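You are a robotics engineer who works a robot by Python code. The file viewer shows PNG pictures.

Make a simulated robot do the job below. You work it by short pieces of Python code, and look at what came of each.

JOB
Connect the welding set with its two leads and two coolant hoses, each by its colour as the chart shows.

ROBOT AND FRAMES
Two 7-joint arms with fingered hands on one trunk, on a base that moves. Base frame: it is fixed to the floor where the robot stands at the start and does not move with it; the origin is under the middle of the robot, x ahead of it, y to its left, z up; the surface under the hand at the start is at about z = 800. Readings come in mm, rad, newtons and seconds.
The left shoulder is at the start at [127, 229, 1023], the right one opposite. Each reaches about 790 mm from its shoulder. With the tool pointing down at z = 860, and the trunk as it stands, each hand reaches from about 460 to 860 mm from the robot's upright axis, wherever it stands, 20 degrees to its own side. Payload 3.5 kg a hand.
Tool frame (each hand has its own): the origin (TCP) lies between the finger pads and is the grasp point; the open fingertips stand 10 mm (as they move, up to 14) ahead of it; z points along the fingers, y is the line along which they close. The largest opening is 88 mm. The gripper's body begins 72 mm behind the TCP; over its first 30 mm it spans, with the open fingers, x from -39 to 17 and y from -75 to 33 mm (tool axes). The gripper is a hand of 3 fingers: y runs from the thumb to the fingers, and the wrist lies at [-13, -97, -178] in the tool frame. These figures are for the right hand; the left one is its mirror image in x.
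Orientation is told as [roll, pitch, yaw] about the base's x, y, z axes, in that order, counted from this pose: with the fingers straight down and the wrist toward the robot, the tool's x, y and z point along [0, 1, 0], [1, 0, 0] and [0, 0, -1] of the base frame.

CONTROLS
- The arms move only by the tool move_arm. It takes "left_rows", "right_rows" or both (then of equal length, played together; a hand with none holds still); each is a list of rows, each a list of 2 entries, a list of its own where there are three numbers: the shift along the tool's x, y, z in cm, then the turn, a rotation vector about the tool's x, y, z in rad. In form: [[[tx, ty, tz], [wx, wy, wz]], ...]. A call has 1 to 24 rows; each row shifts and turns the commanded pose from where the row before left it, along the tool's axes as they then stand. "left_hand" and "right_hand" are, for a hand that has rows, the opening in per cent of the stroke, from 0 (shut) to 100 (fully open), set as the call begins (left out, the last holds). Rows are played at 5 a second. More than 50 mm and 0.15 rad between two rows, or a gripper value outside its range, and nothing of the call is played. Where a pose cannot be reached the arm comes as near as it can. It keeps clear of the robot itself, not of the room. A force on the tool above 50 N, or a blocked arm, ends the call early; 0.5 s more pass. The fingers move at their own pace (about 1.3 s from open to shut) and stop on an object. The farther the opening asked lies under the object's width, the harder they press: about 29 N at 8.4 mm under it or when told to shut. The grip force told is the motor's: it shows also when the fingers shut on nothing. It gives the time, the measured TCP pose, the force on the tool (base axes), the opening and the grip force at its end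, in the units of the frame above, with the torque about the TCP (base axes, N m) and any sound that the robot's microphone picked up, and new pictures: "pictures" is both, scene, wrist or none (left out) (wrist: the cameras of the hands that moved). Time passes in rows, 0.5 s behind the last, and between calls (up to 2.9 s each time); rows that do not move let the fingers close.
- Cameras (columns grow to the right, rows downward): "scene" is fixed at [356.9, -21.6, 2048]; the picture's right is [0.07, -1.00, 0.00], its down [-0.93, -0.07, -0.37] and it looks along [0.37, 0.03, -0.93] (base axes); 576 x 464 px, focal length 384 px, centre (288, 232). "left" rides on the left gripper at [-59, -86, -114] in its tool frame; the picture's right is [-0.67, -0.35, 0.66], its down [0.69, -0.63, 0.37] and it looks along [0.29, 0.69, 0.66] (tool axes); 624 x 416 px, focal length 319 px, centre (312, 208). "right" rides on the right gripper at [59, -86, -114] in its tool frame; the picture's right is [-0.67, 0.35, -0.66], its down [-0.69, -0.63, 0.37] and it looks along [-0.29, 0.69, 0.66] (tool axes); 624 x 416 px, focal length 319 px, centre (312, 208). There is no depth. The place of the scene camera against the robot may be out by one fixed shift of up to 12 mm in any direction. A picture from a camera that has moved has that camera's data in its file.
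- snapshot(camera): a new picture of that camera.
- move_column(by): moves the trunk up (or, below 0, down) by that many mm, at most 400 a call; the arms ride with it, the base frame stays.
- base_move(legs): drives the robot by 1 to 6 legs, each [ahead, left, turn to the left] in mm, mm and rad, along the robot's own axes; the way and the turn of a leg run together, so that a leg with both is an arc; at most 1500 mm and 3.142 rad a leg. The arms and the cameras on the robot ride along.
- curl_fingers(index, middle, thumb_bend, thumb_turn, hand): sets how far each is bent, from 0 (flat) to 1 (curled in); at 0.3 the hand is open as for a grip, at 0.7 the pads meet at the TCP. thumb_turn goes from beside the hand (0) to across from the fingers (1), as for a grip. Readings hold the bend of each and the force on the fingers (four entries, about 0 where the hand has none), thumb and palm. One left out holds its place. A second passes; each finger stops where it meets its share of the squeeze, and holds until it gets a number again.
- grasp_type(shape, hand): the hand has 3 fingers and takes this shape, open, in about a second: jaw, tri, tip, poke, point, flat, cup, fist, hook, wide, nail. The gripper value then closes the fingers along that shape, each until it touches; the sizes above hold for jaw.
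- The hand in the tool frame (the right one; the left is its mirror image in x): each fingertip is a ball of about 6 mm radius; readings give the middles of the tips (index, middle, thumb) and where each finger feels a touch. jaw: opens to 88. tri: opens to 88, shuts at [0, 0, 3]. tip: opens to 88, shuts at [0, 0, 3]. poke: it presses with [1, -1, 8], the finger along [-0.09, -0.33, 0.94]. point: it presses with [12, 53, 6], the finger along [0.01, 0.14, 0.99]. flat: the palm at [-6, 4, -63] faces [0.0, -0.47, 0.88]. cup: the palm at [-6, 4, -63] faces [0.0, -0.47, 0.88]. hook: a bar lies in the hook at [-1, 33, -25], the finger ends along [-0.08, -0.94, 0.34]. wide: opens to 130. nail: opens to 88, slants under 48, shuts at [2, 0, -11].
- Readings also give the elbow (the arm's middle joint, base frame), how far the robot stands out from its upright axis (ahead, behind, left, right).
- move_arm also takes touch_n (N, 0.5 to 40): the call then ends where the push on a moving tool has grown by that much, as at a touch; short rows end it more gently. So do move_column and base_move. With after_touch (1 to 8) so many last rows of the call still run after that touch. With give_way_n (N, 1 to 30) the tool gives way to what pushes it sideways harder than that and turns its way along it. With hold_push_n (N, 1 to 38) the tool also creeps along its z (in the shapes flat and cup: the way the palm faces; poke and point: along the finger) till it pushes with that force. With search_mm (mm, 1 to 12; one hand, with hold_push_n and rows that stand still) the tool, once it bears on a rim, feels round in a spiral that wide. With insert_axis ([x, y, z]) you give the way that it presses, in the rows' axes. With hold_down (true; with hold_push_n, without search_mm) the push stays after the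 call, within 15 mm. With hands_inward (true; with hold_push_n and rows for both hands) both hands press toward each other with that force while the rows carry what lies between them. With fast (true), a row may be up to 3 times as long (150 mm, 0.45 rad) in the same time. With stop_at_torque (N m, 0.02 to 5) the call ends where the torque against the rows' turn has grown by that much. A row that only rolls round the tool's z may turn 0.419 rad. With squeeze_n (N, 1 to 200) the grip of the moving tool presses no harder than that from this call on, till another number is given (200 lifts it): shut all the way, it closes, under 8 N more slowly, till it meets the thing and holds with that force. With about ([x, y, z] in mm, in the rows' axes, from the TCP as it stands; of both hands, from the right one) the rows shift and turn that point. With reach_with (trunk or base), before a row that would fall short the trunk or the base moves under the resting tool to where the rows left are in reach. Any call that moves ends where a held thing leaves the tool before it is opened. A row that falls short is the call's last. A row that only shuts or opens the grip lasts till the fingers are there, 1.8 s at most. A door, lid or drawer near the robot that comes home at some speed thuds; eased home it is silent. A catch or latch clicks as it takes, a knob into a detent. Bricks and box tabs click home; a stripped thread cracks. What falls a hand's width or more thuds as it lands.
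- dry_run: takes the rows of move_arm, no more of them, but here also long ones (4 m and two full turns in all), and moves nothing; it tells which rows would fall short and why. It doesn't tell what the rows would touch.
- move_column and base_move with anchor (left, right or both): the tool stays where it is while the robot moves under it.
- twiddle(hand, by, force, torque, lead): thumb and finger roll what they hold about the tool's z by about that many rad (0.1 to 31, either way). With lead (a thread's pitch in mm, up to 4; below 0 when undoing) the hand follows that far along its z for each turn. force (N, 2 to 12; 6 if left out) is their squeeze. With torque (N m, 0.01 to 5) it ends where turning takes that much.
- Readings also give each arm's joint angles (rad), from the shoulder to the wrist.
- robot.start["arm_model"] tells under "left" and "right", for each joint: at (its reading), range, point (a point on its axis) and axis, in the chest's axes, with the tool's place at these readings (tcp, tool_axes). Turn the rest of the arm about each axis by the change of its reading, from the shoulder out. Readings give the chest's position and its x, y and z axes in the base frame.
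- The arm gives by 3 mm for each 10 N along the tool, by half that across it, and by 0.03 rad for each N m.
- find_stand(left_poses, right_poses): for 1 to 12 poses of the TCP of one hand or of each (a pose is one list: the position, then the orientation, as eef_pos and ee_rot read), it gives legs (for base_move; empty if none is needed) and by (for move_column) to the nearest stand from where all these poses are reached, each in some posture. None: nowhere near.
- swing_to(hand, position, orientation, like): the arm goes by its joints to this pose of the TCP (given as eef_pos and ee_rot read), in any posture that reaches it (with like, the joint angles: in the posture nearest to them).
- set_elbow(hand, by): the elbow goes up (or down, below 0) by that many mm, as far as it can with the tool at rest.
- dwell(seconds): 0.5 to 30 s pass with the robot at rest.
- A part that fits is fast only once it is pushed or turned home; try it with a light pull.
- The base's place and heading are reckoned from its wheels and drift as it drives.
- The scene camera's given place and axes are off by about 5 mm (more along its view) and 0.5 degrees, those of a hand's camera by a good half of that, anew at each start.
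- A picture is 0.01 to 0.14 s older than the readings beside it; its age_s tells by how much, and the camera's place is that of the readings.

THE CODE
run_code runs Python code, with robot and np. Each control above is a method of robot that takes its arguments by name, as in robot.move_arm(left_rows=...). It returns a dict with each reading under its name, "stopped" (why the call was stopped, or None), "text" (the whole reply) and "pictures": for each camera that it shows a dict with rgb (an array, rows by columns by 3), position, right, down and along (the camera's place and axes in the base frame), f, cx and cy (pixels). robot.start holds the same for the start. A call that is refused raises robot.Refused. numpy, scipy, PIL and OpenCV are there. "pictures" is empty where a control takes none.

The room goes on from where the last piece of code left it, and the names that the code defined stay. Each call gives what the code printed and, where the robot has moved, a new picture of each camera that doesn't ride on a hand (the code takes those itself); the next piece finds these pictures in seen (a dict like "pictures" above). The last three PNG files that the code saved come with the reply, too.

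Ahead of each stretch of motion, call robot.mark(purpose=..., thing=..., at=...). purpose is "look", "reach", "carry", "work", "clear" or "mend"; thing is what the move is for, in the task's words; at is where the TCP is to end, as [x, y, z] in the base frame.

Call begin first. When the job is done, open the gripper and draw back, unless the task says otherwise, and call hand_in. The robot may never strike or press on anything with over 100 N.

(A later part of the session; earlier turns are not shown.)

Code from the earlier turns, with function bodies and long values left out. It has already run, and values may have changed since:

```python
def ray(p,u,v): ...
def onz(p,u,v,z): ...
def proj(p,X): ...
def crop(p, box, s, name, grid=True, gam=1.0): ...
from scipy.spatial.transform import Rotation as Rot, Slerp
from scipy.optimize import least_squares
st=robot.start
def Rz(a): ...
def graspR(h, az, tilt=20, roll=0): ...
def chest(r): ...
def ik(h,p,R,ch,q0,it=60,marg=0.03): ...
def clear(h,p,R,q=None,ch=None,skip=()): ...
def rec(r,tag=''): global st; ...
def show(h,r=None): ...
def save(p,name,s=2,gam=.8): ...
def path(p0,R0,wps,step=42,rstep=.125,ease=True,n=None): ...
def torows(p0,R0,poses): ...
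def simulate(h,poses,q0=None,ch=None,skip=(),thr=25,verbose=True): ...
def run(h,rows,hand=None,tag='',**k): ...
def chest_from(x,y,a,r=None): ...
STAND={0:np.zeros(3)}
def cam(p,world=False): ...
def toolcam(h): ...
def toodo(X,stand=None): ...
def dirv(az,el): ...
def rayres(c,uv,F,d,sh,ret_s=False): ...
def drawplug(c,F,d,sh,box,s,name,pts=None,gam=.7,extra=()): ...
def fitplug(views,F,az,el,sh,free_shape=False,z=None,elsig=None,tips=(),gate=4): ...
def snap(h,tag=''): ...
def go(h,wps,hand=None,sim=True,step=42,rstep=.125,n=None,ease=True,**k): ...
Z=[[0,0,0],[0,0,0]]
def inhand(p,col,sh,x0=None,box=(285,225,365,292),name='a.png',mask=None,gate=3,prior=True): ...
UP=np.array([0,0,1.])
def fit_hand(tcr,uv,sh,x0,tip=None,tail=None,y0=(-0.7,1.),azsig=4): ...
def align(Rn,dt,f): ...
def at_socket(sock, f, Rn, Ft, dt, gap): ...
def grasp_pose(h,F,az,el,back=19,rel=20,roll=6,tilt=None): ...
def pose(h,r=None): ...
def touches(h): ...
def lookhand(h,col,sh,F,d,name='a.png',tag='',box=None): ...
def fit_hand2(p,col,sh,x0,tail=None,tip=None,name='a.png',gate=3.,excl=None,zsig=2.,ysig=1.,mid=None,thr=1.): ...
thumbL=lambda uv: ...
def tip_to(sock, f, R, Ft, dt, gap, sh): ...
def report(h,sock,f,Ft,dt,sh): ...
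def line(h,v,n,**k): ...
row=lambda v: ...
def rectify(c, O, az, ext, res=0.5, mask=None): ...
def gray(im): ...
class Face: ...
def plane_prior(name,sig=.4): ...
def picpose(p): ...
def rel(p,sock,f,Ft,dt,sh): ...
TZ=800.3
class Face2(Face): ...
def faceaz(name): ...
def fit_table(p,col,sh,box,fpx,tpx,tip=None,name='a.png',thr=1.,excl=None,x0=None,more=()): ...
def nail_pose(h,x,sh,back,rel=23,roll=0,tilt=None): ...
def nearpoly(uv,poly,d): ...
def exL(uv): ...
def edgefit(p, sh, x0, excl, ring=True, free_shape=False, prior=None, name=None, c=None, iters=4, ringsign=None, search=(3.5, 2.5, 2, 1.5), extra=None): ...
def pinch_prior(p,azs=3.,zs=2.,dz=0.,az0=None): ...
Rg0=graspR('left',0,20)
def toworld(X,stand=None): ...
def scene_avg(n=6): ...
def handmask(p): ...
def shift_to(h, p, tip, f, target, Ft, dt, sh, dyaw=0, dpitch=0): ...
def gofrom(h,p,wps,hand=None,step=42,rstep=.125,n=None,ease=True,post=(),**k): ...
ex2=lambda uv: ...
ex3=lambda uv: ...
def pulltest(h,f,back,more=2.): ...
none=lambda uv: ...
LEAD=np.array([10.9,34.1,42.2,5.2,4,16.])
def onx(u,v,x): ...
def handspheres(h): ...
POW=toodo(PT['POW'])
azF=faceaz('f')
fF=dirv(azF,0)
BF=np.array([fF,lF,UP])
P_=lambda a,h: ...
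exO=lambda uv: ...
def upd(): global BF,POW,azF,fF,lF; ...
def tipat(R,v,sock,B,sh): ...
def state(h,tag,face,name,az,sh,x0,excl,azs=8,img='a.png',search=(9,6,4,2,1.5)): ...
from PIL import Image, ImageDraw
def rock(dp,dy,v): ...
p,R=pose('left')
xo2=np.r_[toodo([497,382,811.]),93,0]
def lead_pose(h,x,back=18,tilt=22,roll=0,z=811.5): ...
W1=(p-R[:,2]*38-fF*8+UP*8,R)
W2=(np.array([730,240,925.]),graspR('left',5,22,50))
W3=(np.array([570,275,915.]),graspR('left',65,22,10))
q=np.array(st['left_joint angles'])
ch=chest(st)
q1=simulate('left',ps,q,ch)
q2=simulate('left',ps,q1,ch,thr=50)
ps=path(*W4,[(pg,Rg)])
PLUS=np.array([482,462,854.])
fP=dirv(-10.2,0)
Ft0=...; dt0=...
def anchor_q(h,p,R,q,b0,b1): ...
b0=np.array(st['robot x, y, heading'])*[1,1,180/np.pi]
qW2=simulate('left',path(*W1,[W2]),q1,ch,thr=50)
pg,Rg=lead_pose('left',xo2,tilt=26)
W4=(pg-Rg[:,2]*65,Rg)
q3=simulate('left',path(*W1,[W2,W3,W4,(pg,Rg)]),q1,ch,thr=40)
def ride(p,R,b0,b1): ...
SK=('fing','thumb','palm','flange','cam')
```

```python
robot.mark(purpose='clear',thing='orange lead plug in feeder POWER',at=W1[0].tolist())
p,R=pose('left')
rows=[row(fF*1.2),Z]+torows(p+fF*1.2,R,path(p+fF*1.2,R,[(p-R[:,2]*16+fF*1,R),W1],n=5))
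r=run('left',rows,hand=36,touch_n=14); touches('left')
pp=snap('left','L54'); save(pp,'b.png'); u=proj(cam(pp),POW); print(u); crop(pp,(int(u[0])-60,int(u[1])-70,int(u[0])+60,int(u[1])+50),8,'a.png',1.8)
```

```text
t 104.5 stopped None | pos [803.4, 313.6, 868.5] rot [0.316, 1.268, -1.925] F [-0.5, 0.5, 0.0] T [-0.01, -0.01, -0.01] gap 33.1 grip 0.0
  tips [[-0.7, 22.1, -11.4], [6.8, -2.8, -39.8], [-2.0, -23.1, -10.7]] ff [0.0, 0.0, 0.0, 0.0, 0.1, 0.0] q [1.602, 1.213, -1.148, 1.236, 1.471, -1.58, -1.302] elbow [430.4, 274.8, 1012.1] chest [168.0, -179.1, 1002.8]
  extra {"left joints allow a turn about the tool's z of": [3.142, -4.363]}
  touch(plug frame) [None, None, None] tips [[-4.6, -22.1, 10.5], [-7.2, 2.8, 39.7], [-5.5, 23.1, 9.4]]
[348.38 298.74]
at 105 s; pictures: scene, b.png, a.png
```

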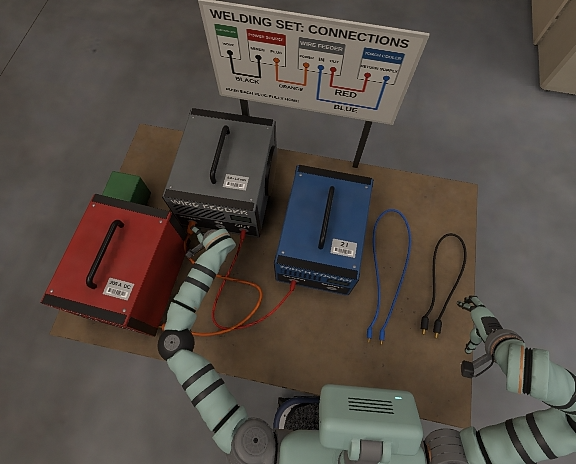

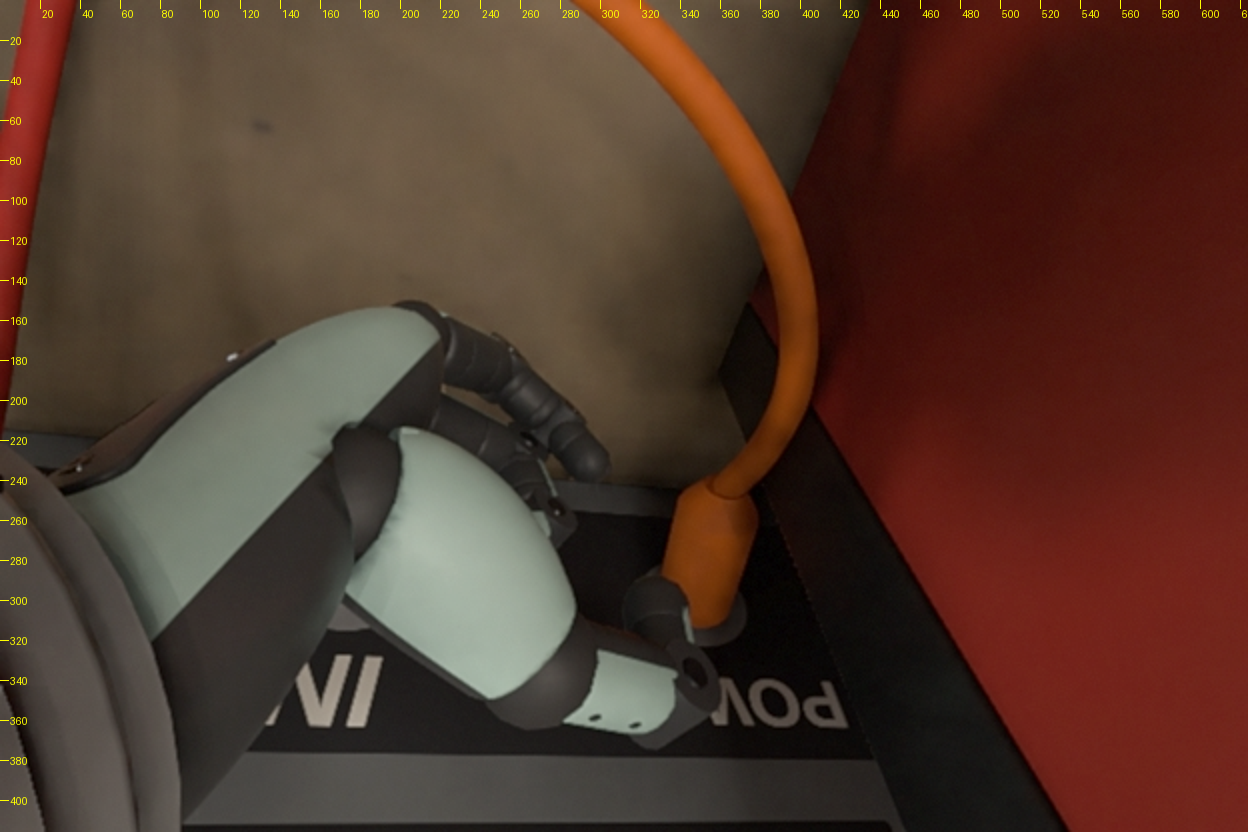

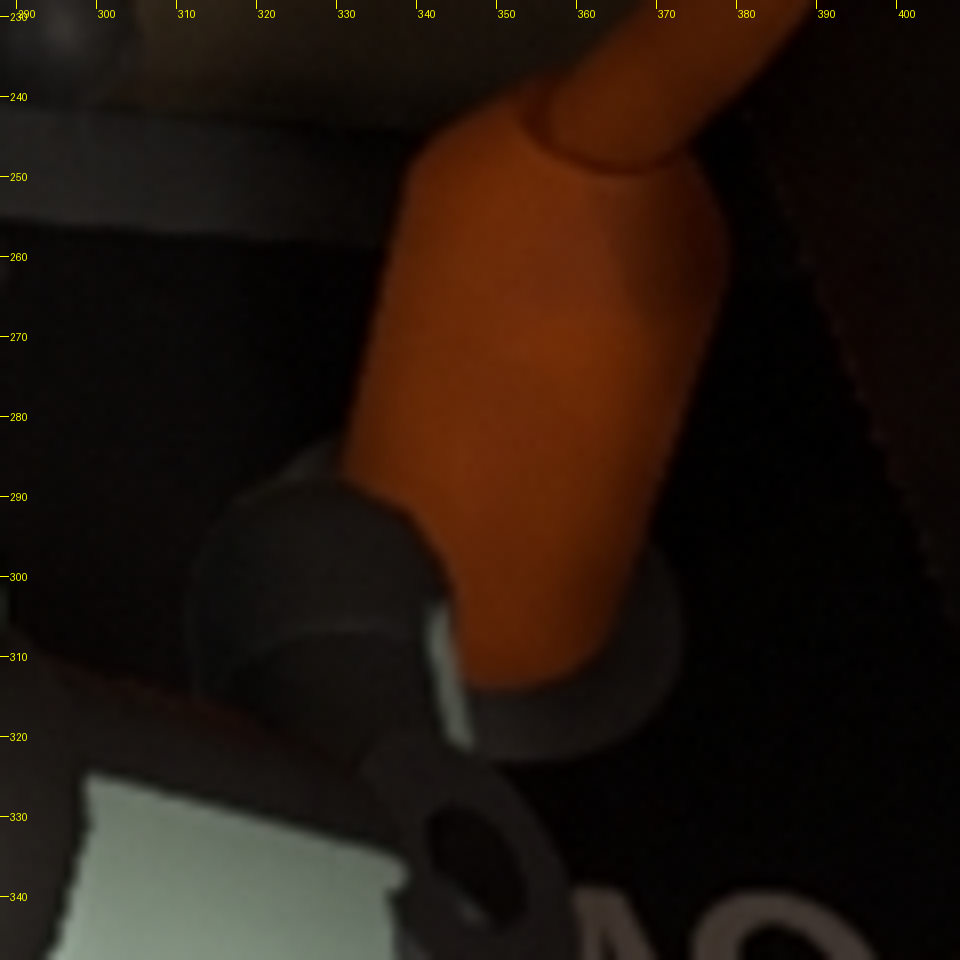

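```python
def onplane(c,uv,O,f):
    out=[]
    for u,v in uv:
        o,d=ray(c,u,v); out.append(o+d*((O-o)@f)/(d@f))
    return np.array(out)
def circ(c,uv,O,f,r=None):
    B=np.array([f,np.cross(UP,f),UP]); X=((onplane(c,uv,O,f)-O)@B.T)[:,1:]
    s=least_squares(lambda x:np.linalg.norm(X-x[:2],axis=1)-(x[2] if r is None else r),[0,0,15.]); return s.x,s.fun.round(2)
c=cam(pp)
disc=[(369,296),(372.5,302),(373.3,308),(371.5,314),(367,318.7),(361,322),(353,323.2),(346,322.5),(330,282.7),(325,286)]
fr=[(346,313),(350,314.2),(355,313.5),(360,311),(363.5,307)]
print(circ(c,disc,POW,fF))
for g in(0,1,2,3): print(g,circ(c,fr,POW-fF*g,fF,10.9))
xw=edgefit(pp,LEAD,np.r_[POW,azF,0],lambda U:(U[:,0]<348)&(U[:,1]>285),c=c,search=(6,4,2,1.5),name='a.png'); print(BF@(xw[:3]-POW),xw[3]-azF)
```

```text
(array([-1.12,  1.3 , 15.78]), array([-0.3 ,  0.19,  0.22,  0.09, -0.18, -0.08, -0.04,  0.06, -0.05,  0.08]))
0 (array([-1.16, -0.04, 15.  ]), array([-0.22,  0.24,  0.05, -0.11,  0.01]))
1 (array([-1.6 ,  0.75, 15.  ]), array([-0.22,  0.24,  0.06, -0.1 , -0.  ]))
2 (array([-2.05,  1.54, 15.  ]), array([-0.23,  0.24,  0.07, -0.1 , -0.01]))
3 (array([-2.49,  2.33, 15.  ]), array([-0.24,  0.24,  0.07, -0.09, -0.02]))
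Traceback (most recent call last):
  File "code97", line 14, in <module>
    xw=edgefit(pp,LEAD,np.r_[POW,azF,0],lambda U:(U[:,0]<348)&(U[:,1]>285),c=c,search=(6,4,2,1.5),name='a.png'); print(BF@(xw[:3]-POW),xw[3]-azF)
  File "code52", line 34, in edgefit
    r=least_squares(f,x,loss='soft_l1',jac='3-point'); x=r.x
  File "code52", line 30, in f
    U,_,_=model(x,x[5:9] if free_shape else sh); r=[(((U-E)*N).sum(1)/np.where(K==1,.9,.7))[ok]]
                                                       ~^~
ValueError: operands could not be broadcast together with shapes (53,2) (66,2)
at 105 s; pictures: none, as the robot has not moved
```

```python
robot.mark(purpose='reach',thing='second plug of the orange lead',at=pg.tolist())
r=go('left',[W2,W3,W4])
pp=snap('left','L55'); save(pp,'b.png')
```

```text
sim n 20 err 0.0 dq 0.19 q [ 1.39  2.31 -1.33  2.32  1.26 -0.93  0.94] elbow [ 150.  320. 1135.] {}
t 109.5 stopped None | pos [504.4, 342.5, 858.8] rot [0.452, -0.001, 0.057] F [0.1, 0.5, -0.6] T [0.02, 0.01, -0.01] gap 33.5 grip 0.0
  tips [[-0.7, 22.1, -11.4], [6.8, -2.8, -39.8], [-2.0, -23.1, -10.7]] ff [0.1, 0.1, 0.0, 0.0, 0.0, 0.0] q [1.431, 2.32, -1.374, 2.323, 1.255, -0.937, 0.934] elbow [146.6, 321.9, 1132.0] chest [166.8, -178.1, 1002.6]
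  extra {"left joints allow a turn about the tool's z of": [4.712, -1.222]}
  at [505.03 343.38 858.95] err [ 0.61  1.44 -1.96] [-0.1  -0.06  0.21]
at 110 s; pictures: scene, b.png
```

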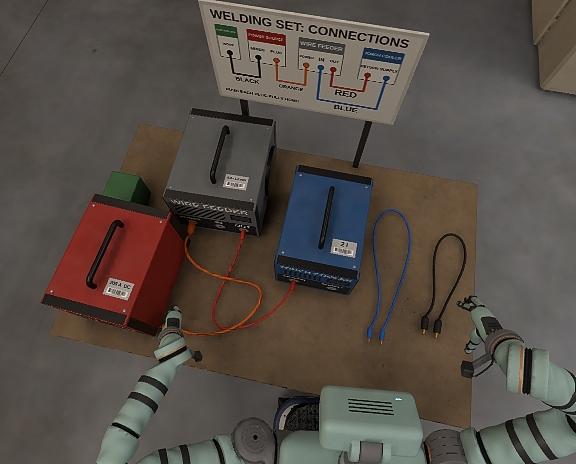

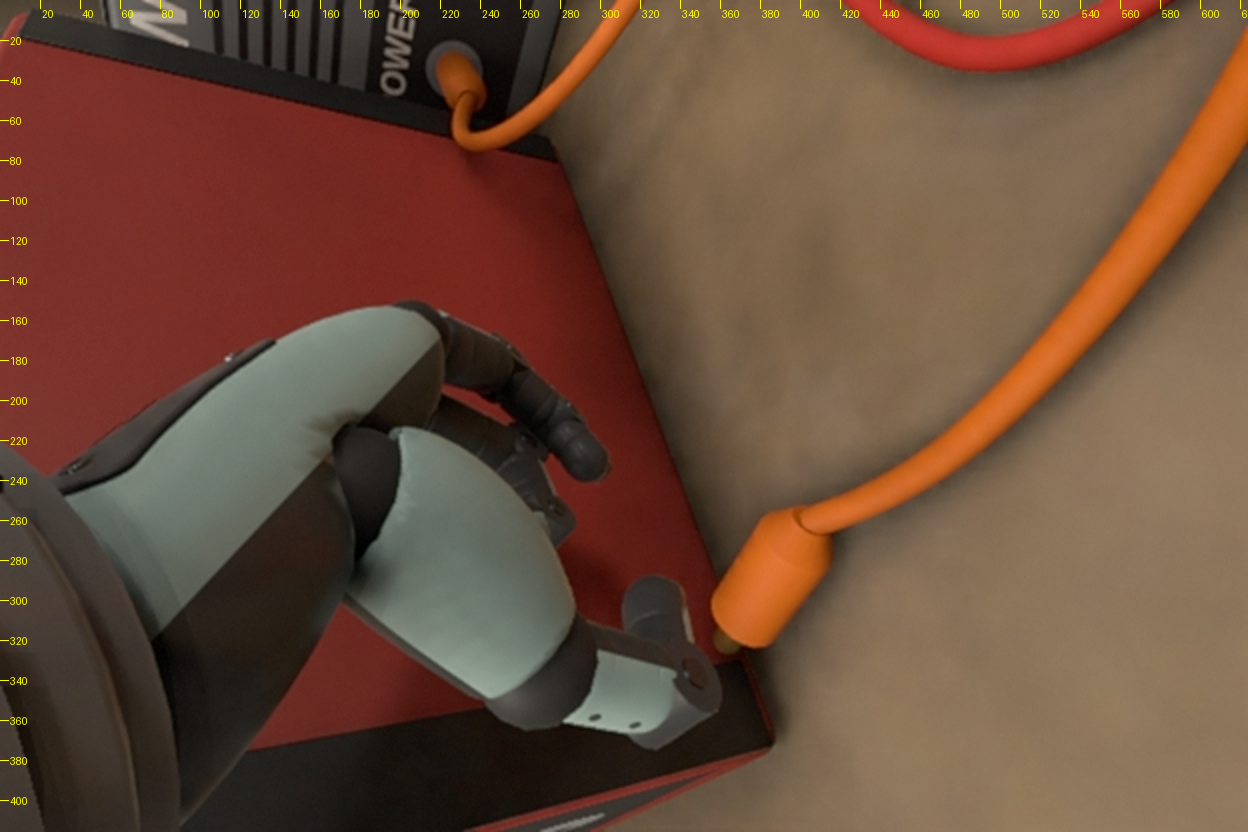

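```python
c=cam(pp)
x=fit_table(pp,'orange',LEAD,(350,250,420,326),(372,308),(404,260),excl=lambda U:(U[:,0]>400)&(U[:,1]<268)|((U[:,0]<372)&(U[:,1]>312)),name='a.png')
xo2=edgefit(pp,LEAD,x,none,c=c,prior=lambda x:np.array([(x[2]-TZ-10.8)/.4,x[4]/2]),search=(3,2,1.5),name='b.png')
print(onz(c,387,372,TZ+3),onz(c,363,323,811))
```

```text
plug [497.27 376.5  815.57  94.65   3.11] 7.5
L55 x [500.12 379.56 810.72  93.2    0.21] sd [0.26 0.56 0.41 0.49 0.65] cost 4.8 n 65 tip [499.23 395.54 810.77]
[470.25 403.   803.3 ] [498.19 393.7  811.  ]
at 110 s; pictures: a.png, b.png
```

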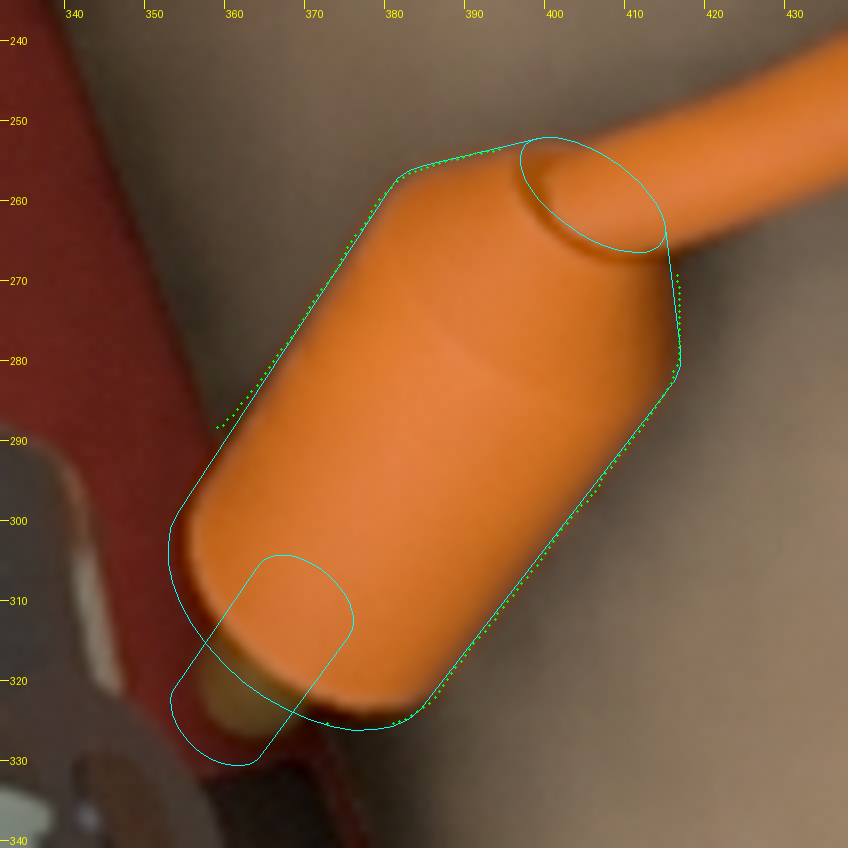

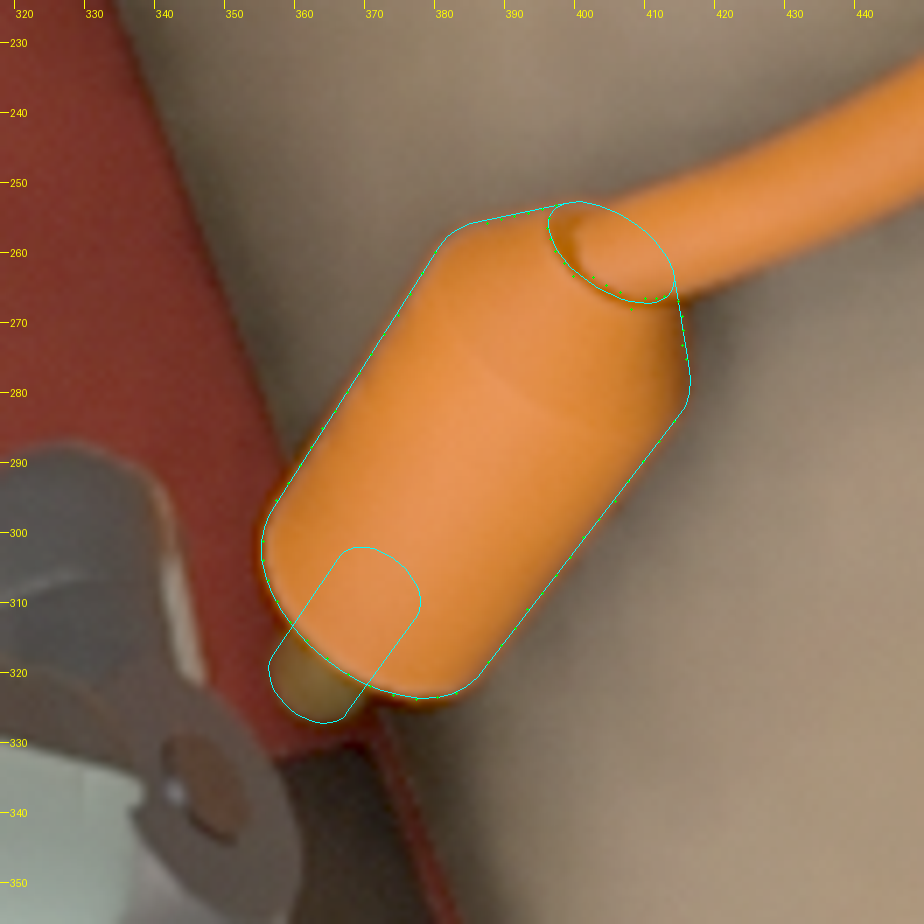

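```python
pg,Rg=lead_pose('left',xo2,back=20,tilt=26,z=811.3); print(pg,clear('left',pg,Rg))
r=gofrom('left',pp,[(pg,Rg)],n=4)
pp=snap('left','L56'); c=cam(pp)
exT=lambda U:(U[:,0]<362)&(U[:,1]>284)&(U[:,0]>306)|(U[:,1]>312)|((U[:,0]<306)&(U[:,1]<245))
x=edgefit(pp,LEAD,xo2,exT,c=c,prior=lambda x:np.array([(x[2]-TZ-10.8)/1.,x[4]/2,(x[3]-xo2[3])/1.]),search=(6,4,2,1.5),name='a.png')
t_,R_=picpose(pp); B=np.array([dirv(x[3],0),dirv(x[3]+90,0),UP]); print((pp['tips']@R_.T+t_-x[:3])@B.T)
```

```text
[503.37 366.34 802.29] {'fing': (21, 'red'), 'thumb': (33, 'red'), 'palm': (34, 'red'), 'flange': (51, 'red'), 'cam': (65, 'table'), 'wrist': (70, 'red')}
t 110.7 stopped None | pos [502.3, 364.7, 802.9] rot [0.452, -0.001, 0.057] F [1.6, -0.3, -0.1] T [0.03, 0.02, -0.02] gap 33.5 grip 0.1
  tips [[-0.7, 22.1, -11.4], [6.8, -2.8, -39.8], [-2.0, -23.1, -10.7]] ff [0.0, 0.0, 0.0, 0.1, 0.0, 0.0] q [1.377, 2.244, -1.539, 2.264, 0.942, -0.794, 1.077] elbow [164.8, 329.4, 1121.5] chest [166.8, -178.0, 1002.6]
  extra {"left joints allow a turn about the tool's z of": [0.175, -1.222]}
  touch(plug frame) [None, None, None] tips [[-4.6, -22.1, 10.5], [-7.2, 2.8, 39.7], [-5.5, 23.1, 9.4]]
L56 x [499.68 377.93 810.4   92.81  -0.7 ] sd [0.36 0.53 0.3  0.47 0.48] cost 7.7 n 49 tip [498.89 393.91 810.2 ]
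[[-19.57 -24.58   2.79]
 [-25.37   0.36  31.55]
 [-20.73  20.61   1.47]]
at 111 s; pictures: scene, a.png
```

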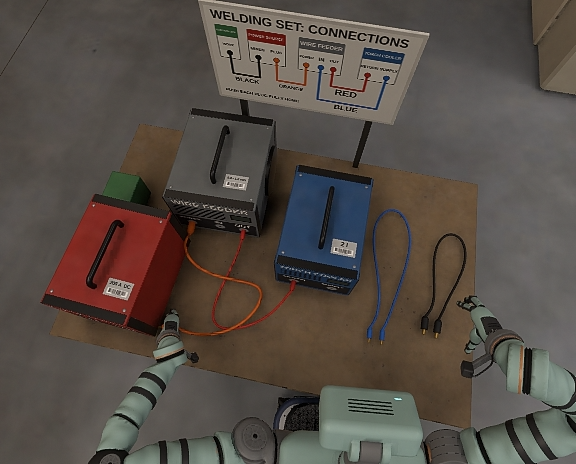

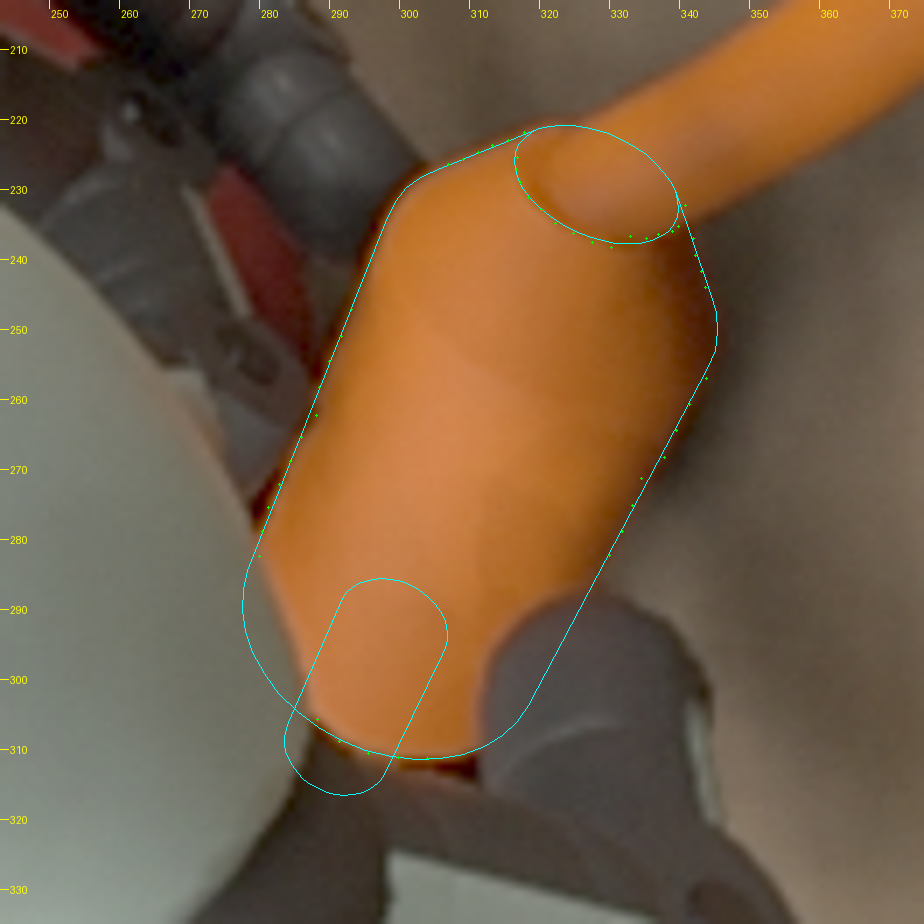

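```python
p,R=pose('left')
r=run('left',[row(-UP*1.5)]+[Z]*5,hand=0,squeeze_n=15); touches('left')
pp=snap('left','L57')
xh=edgefit(pp,LEAD,np.array([14,2.3,7,0,-6.]),exO,prior=pinch_prior(pp,azs=6,zs=4),search=(9,6,4,2,1.5),name='a.png')
```

```text
t 112.3 stopped None | pos [502.9, 363.4, 801.0] rot [0.452, -0.001, 0.059] F [0.7, 0.1, 0.4] T [-0.02, -0.03, -0.01] gap 16.3 grip 15.2
  tips [[-1.1, 13.0, -11.5], [6.8, -3.2, -44.8], [-1.6, -16.1, -12.3]] ff [12.8, 0.0, 0.0, 0.0, 12.8, 0.0] q [1.375, 2.241, -1.545, 2.265, 0.932, -0.796, 1.087] elbow [165.4, 329.7, 1121.9] chest [166.8, -177.9, 1002.6]
  extra {'left_mean force': [0.06, 0.23, 0.11], 'left_touch': [[-2.0, 10.3, -10.9], None, [-0.6, -11.7, -11.3]], 'right_mean force': [-0.1, 0.05, -0.05], "left joints allow a turn about the tool's z of": [0.175, -1.222]}
  touch(plug frame) [[-5.6, -10.3, 9.6], None, [-4.4, 11.7, 10.4]] tips [[-5.0, -13.0, 10.4], [-8.9, 3.2, 44.4], [-5.7, 16.1, 11.0]]
L57 x [14.6   3.24  8.22  3.15 -7.76] sd [0.48 0.87 0.62 1.06 0.73] cost 4.0 n 38 tip [30.43  4.12  6.06]
at 112 s; pictures: scene, a.png
```

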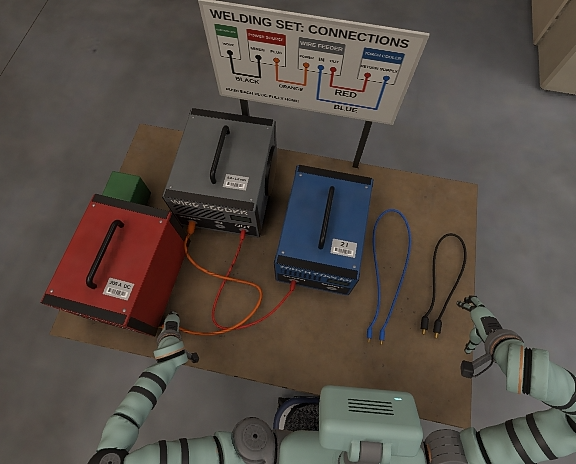

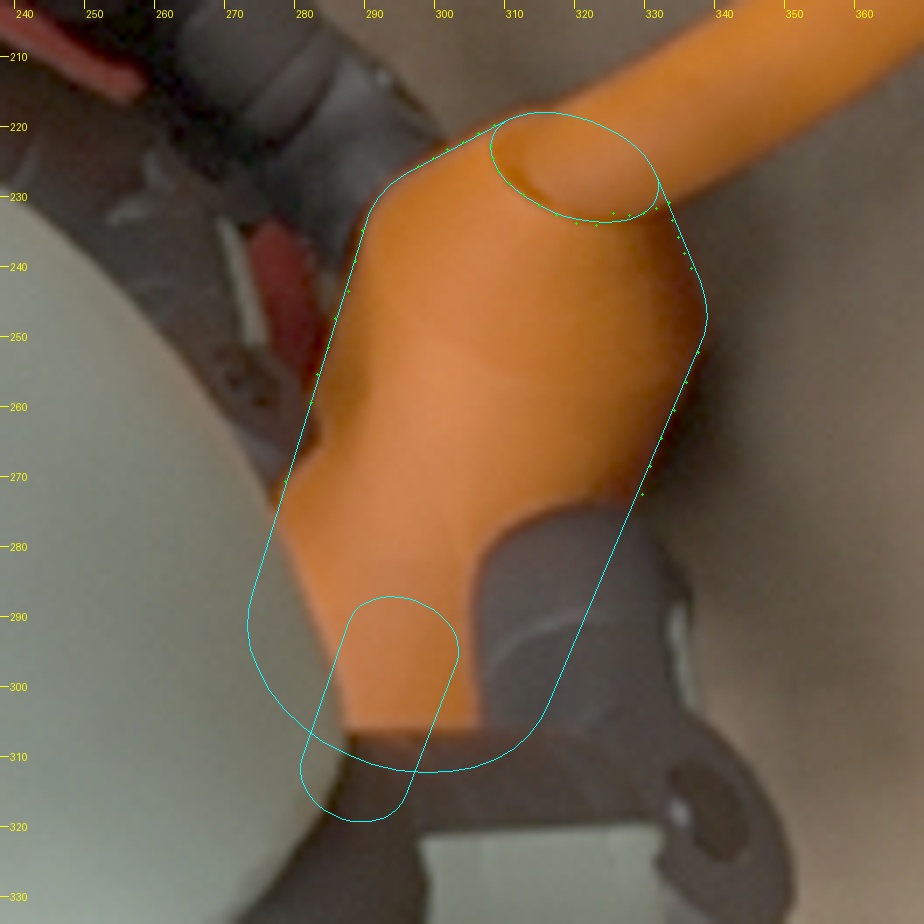

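```python
robot.mark(purpose='carry',thing='orange lead plug to power source PLUS',at=[440,470,845])
p,R=pose('left')
C1=(np.array([472,318,868.]),graspR('left',28,26,20))
r=go('left',[(p+[-4,-18,32],graspR('left',85,26,0)),C1])
touches('left')
if not r['stopped'] and st['left_finger_gap']>10:
    r=rec(robot.base_move(legs=[[-69,118,0]])); show('left'); print(st['robot x, y, heading'])
    CUR=4; STAND[4]=STAND[3].copy()
pp=snap('left','L58'); save(pp,'b.png')
xh=edgefit(pp,LEAD,xh,exO,prior=pinch_prior(pp,azs=6,zs=4),search=(9,6,4,2,1.5),name='a.png')
```

```text
sim n 11 err 0.0 dq 0.37 q [ 1.46  2.41 -1.37  2.2   2.29 -0.89 -1.05] elbow [ 121.  312. 1136.] {}
t 115.0 stopped None | pos [470.7, 319.9, 866.9] rot [0.457, 0.349, -1.079] F [-0.5, 1.1, -1.1] T [0.0, 0.0, 0.05] gap 14.5 grip 14.5
  tips [[-1.7, 13.7, -9.9], [7.2, -2.4, -49.0], [-2.0, -14.8, -12.4]] ff [13.5, 0.0, 0.1, 0.0, 13.3, 0.1] q [1.52, 2.426, -1.41, 2.201, 2.288, -0.927, -1.049] elbow [114.6, 312.4, 1132.5] chest [167.0, -178.4, 1002.3]
  extra {'left_touch': [[-1.5, 9.9, -10.8], None, [-2.8, -12.3, -12.2]], "left joints allow a turn about the tool's z of": [2.269, -0.524]}
  at [471.15 319.69 867.89] err [-0.85  1.69 -0.11] [ 0.09 -0.17  0.07]
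  touch(plug frame) [[-5.1, -9.9, 9.6], None, [-6.8, 12.3, 10.5]] tips [[-5.0, -13.7, 8.7], [-10.0, 2.4, 48.5], [-6.1, 14.8, 11.0]]
t 116.9 stopped None | pos [398.0, 437.8, 868.4] rot [0.456, 0.35, -1.083] F [0.6, -0.4, -0.1] T [0.05, -0.03, 0.06] gap 14.5 grip 15.1
  tips [[-5.4, 12.8, -10.3], [7.2, -1.2, -49.0], [-3.4, -15.0, -12.0]] ff [13.7, 0.1, 0.0, 0.0, 13.1, 0.0] q [1.52, 2.424, -1.412, 2.201, 2.288, -0.927, -1.054] elbow [40.9, 426.6, 1129.8] chest [95.1, -60.1, 1002.2]
  extra {'left_touch': [[-4.9, 10.3, -10.6], None, [-2.6, -12.1, -11.5]]}
[18.9, -63.4, 0.041]
L58 x [13.34  2.06  6.61  2.   -8.02] sd [0.44 0.74 0.52 0.95 0.69] cost 3.5 n 41 tip [29.18  2.62  4.38]
at 117 s; pictures: scene, b.png, a.png
```

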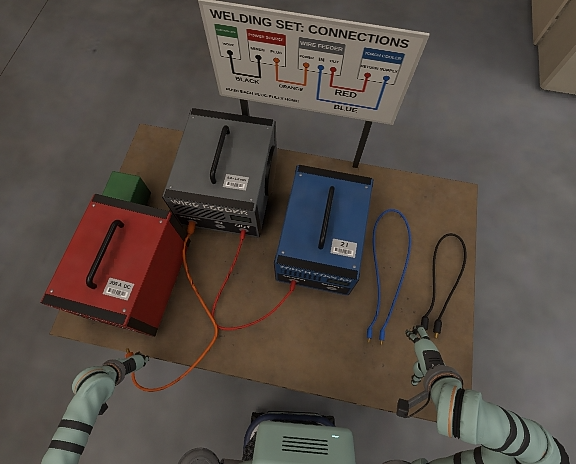

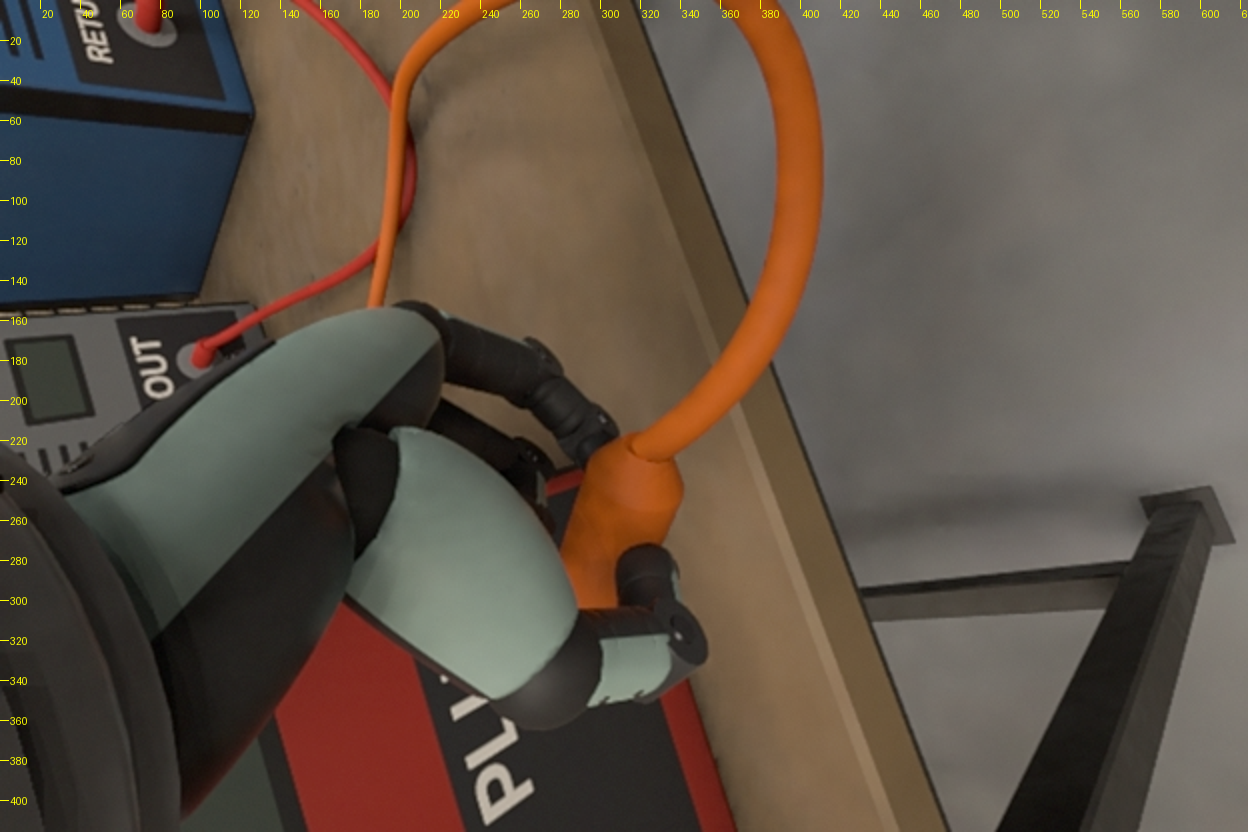

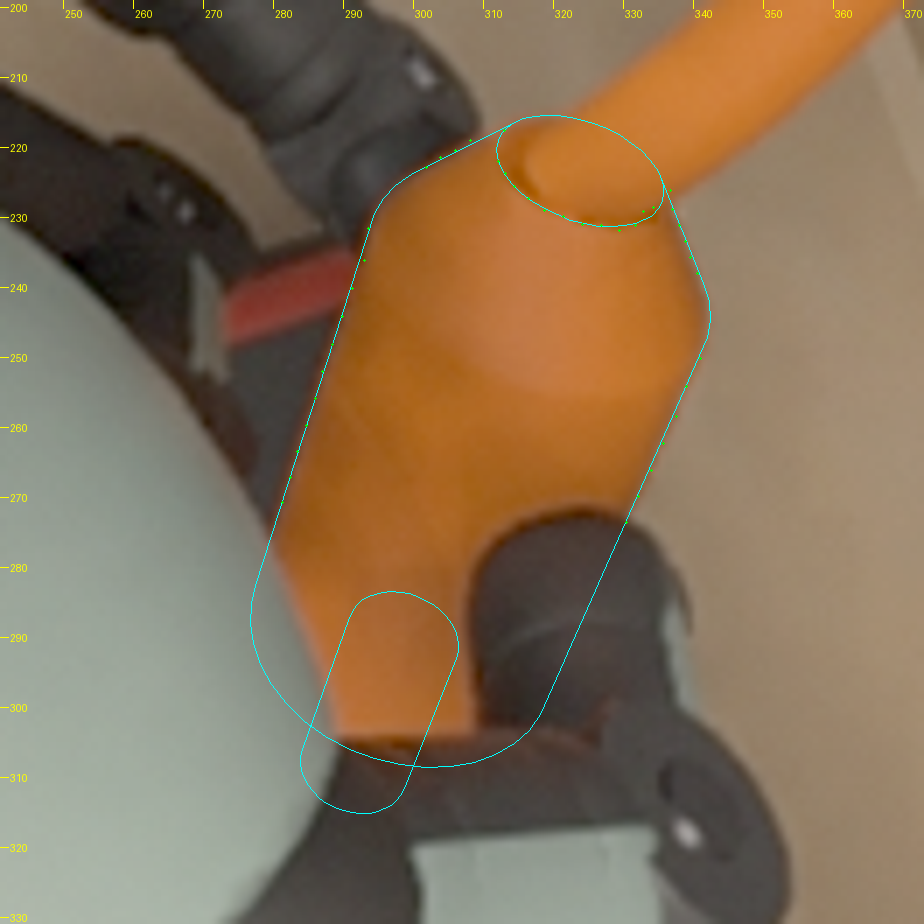

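```python
c=cam(pp,True); O=np.array([470.3,402.5,854.])
def showrect(c,O,az,ext,name,res=.25,mask=None,gam=.7):
    im,m=rectify(c,O,az,ext,res,mask); im=(np.clip(im/255.,0,1)**gam*255).astype(np.uint8); I=Image.fromarray(im); d=ImageDraw.Draw(I)
    for a in range(int(np.ceil(ext[0]/10))*10,int(ext[1]),10): d.line([((a-ext[0])/res,0),((a-ext[0])/res,8)],fill='yellow'); d.text(((a-ext[0])/res+2,8),str(a),fill='yellow')
    for b in range(int(np.ceil(ext[2]/10))*10,int(ext[3]),10): d.line([(0,(ext[3]-b)/res),(8,(ext[3]-b)/res)],fill='yellow'); d.text((10,(ext[3]-b)/res-5),str(b),fill='yellow')
    I.save(name)
showrect(c,O,-10.2,(-150,20,-60,130),'a.png',.2)
Ft,dt=Rg0.T@xh[:3],Rg0.T@dirv(*xh[3:])
BP=np.array([fP,np.cross(UP,fP),UP]); PLUS=O+BP[1]*62
Rp=graspR('left',-10.2,28,25); tc=toolcam('left')
def vis(h,t,R,X):
    tc=toolcam(h); return np.round(proj(dict(tc,f=319,cx=312,cy=208),R.T@(np.array(X)-t)))
for Rr,nm in((Rp,'final'),(graspR('left',5,28,22),'az5')):
  for v in [(-50,0,0),(-50,0,40),(-35,0,50),(-50,40,0),(-50,50,20),(-80,40,0),(-40,-40,10),(-40,-60,30),(-20,0,50),(-20,-30,50)]:
    t=tipat(Rr,v,PLUS,BP,LEAD); print(nm,v,t.round(),vis('left',t,Rr,PLUS),vis('left',t,Rr,PLUS+UP*31))
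```

```text
final (-50, 0, 0) [404. 479. 845.] [270. 360.] [227. 394.]
final (-50, 0, 40) [404. 479. 885.] [314. 325.] [281. 351.]
final (-35, 0, 50) [419. 476. 895.] [330. 305.] [299. 329.]
final (-50, 40, 0) [412. 518. 845.] [232. 312.] [188. 338.]
final (-50, 50, 20) [413. 528. 865.] [247. 289.] [209. 310.]
final (-80, 40, 0) [382. 523. 845.] [226. 337.] [185. 364.]
final (-40, -40, 10) [407. 437. 855.] [334. 396.] [294. 440.]
final (-40, -60, 30) [404. 418. 875.] [381. 402.] [349. 444.]
final (-20, 0, 50) [434. 473. 895.] [337. 291.] [305. 315.]
final (-20, -30, 50) [429. 444. 895.] [372. 325.] [342. 354.]
az5 (-50, 0, 0) [404. 471. 845.] [258. 341.] [213. 370.]
az5 (-50, 0, 40) [404. 471. 885.] [304. 312.] [270. 334.]
az5 (-35, 0, 50) [419. 468. 895.] [324. 297.] [291. 318.]
az5 (-50, 40, 0) [411. 510. 845.] [228. 287.] [182. 308.]
az5 (-50, 50, 20) [413. 520. 865.] [246. 263.] [205. 280.]
az5 (-80, 40, 0) [381. 515. 845.] [216. 305.] [174. 325.]
az5 (-40, -40, 10) [407. 429. 855.] [313. 389.] [271. 426.]
az5 (-40, -60, 30) [403. 410. 875.] [355. 400.] [320. 436.]
az5 (-20, 0, 50) [433. 465. 895.] [335. 288.] [301. 309.]
az5 (-20, -30, 50) [428. 436. 895.] [362. 328.] [330. 355.]
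at 117 s; pictures: a.png
```

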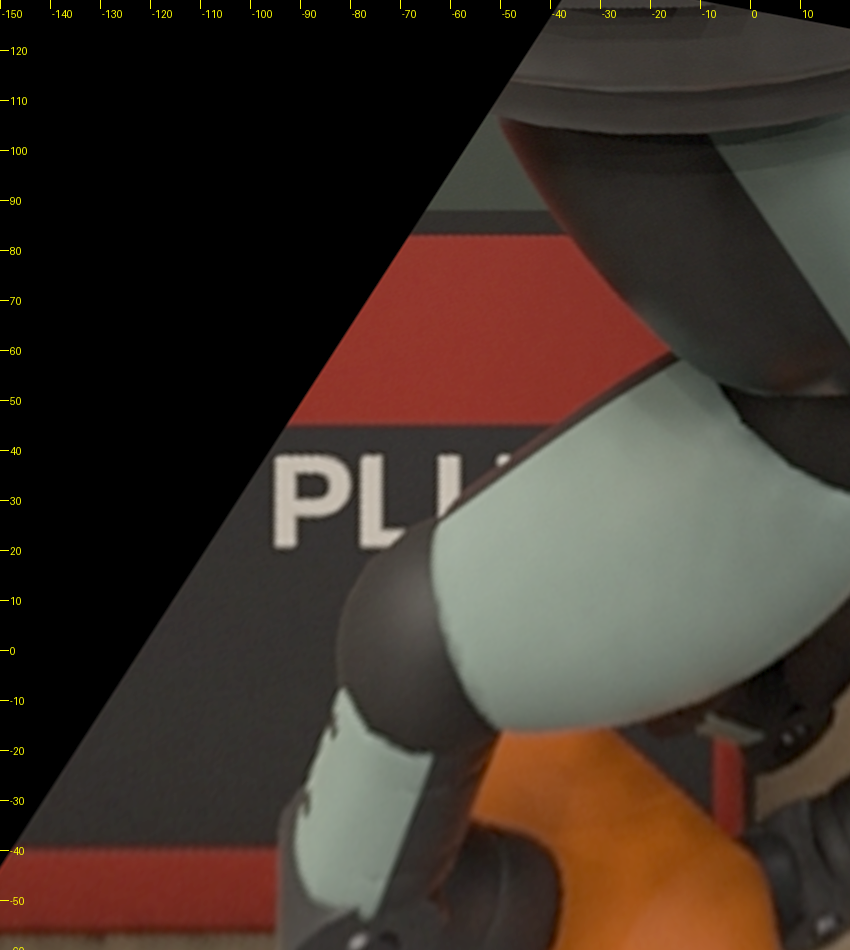

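```python
def Rfor(h,az,dt,roll,tilt0=26):
    # tool orientation with the given roll such that the held plug points along az, level
    R=graspR(h,az,tilt0,roll); d=R@dt; f=dirv(az,0); ax=np.cross(d,f); return Rot.from_rotvec(ax/np.linalg.norm(ax)*np.arcsin(np.linalg.norm(ax))).as_matrix()@R
Rp=Rfor('left',-10.2,dt,25); t=tipat(Rp,(-45,-27,4),toodo(PLUS),BP,LEAD); print(t,clear('left',tipat(Rp,(16,0,0),PLUS,BP,LEAD),Rp))
r=go('left',[(t,Rp)])
pp=snap('left','L59'); save(pp,'b.png'); touches('left')
xh=edgefit(pp,LEAD,xh,exO,prior=pinch_prior(pp,azs=6,zs=4),search=(9,6,4,2,1.5),name='c.png')
showrect(cam(pp,True),O,-10.2,(-150,20,-60,130),'a.png',.2)
```

```text
[407.48 451.57 849.69] {'fing': (9, 'red'), 'thumb': (12, 'red'), 'palm': (19, 'red'), 'flange': (22, 'red'), 'cam': (89, 'red'), 'wrist': (28, 'red')}
sim n 8 err 0.0 dq 0.14 q [ 1.71  2.31 -1.62  1.99  2.56 -1.22 -1.87] elbow [  65.  450. 1102.] {}
t 119.0 stopped None | pos [408.1, 451.0, 848.8] rot [0.474, 0.436, -1.788] F [1.0, -0.1, -0.4] T [0.01, -0.06, 0.12] gap 14.5 grip 14.9
  tips [[-1.7, 11.9, -11.2], [7.2, -1.2, -49.0], [-5.0, -16.0, -11.1]] ff [13.5, 0.0, 0.0, 0.0, 12.7, 0.0] q [1.695, 2.318, -1.613, 1.995, 2.578, -1.22, -1.885] elbow [63.4, 449.8, 1103.0] chest [95.1, -59.9, 1002.2]
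  extra {'left_touch': [[-3.9, 9.6, -10.8], None, [-3.9, -13.0, -10.9]], "left joints allow a turn about the tool's z of": [2.443, -1.047]}
  at [407.51 450.79 849.09] err [ 0.03 -0.78 -0.6 ] [-0.04  0.04 -0.06]
  touch(plug frame) [[-7.4, -9.6, 8.8], None, [-7.4, 13.0, 8.9]] tips [[-5.4, -11.9, 9.9], [-10.0, 1.2, 48.5], [-8.5, 16.0, 8.7]]
L59 x [14.07  6.21  9.41 11.38 -1.24] sd [0.4  0.83 0.59 1.14 0.83] cost 2.9 n 39 tip [29.75  9.37  9.06]
at 119 s; pictures: scene, b.png, c.png, a.png
```

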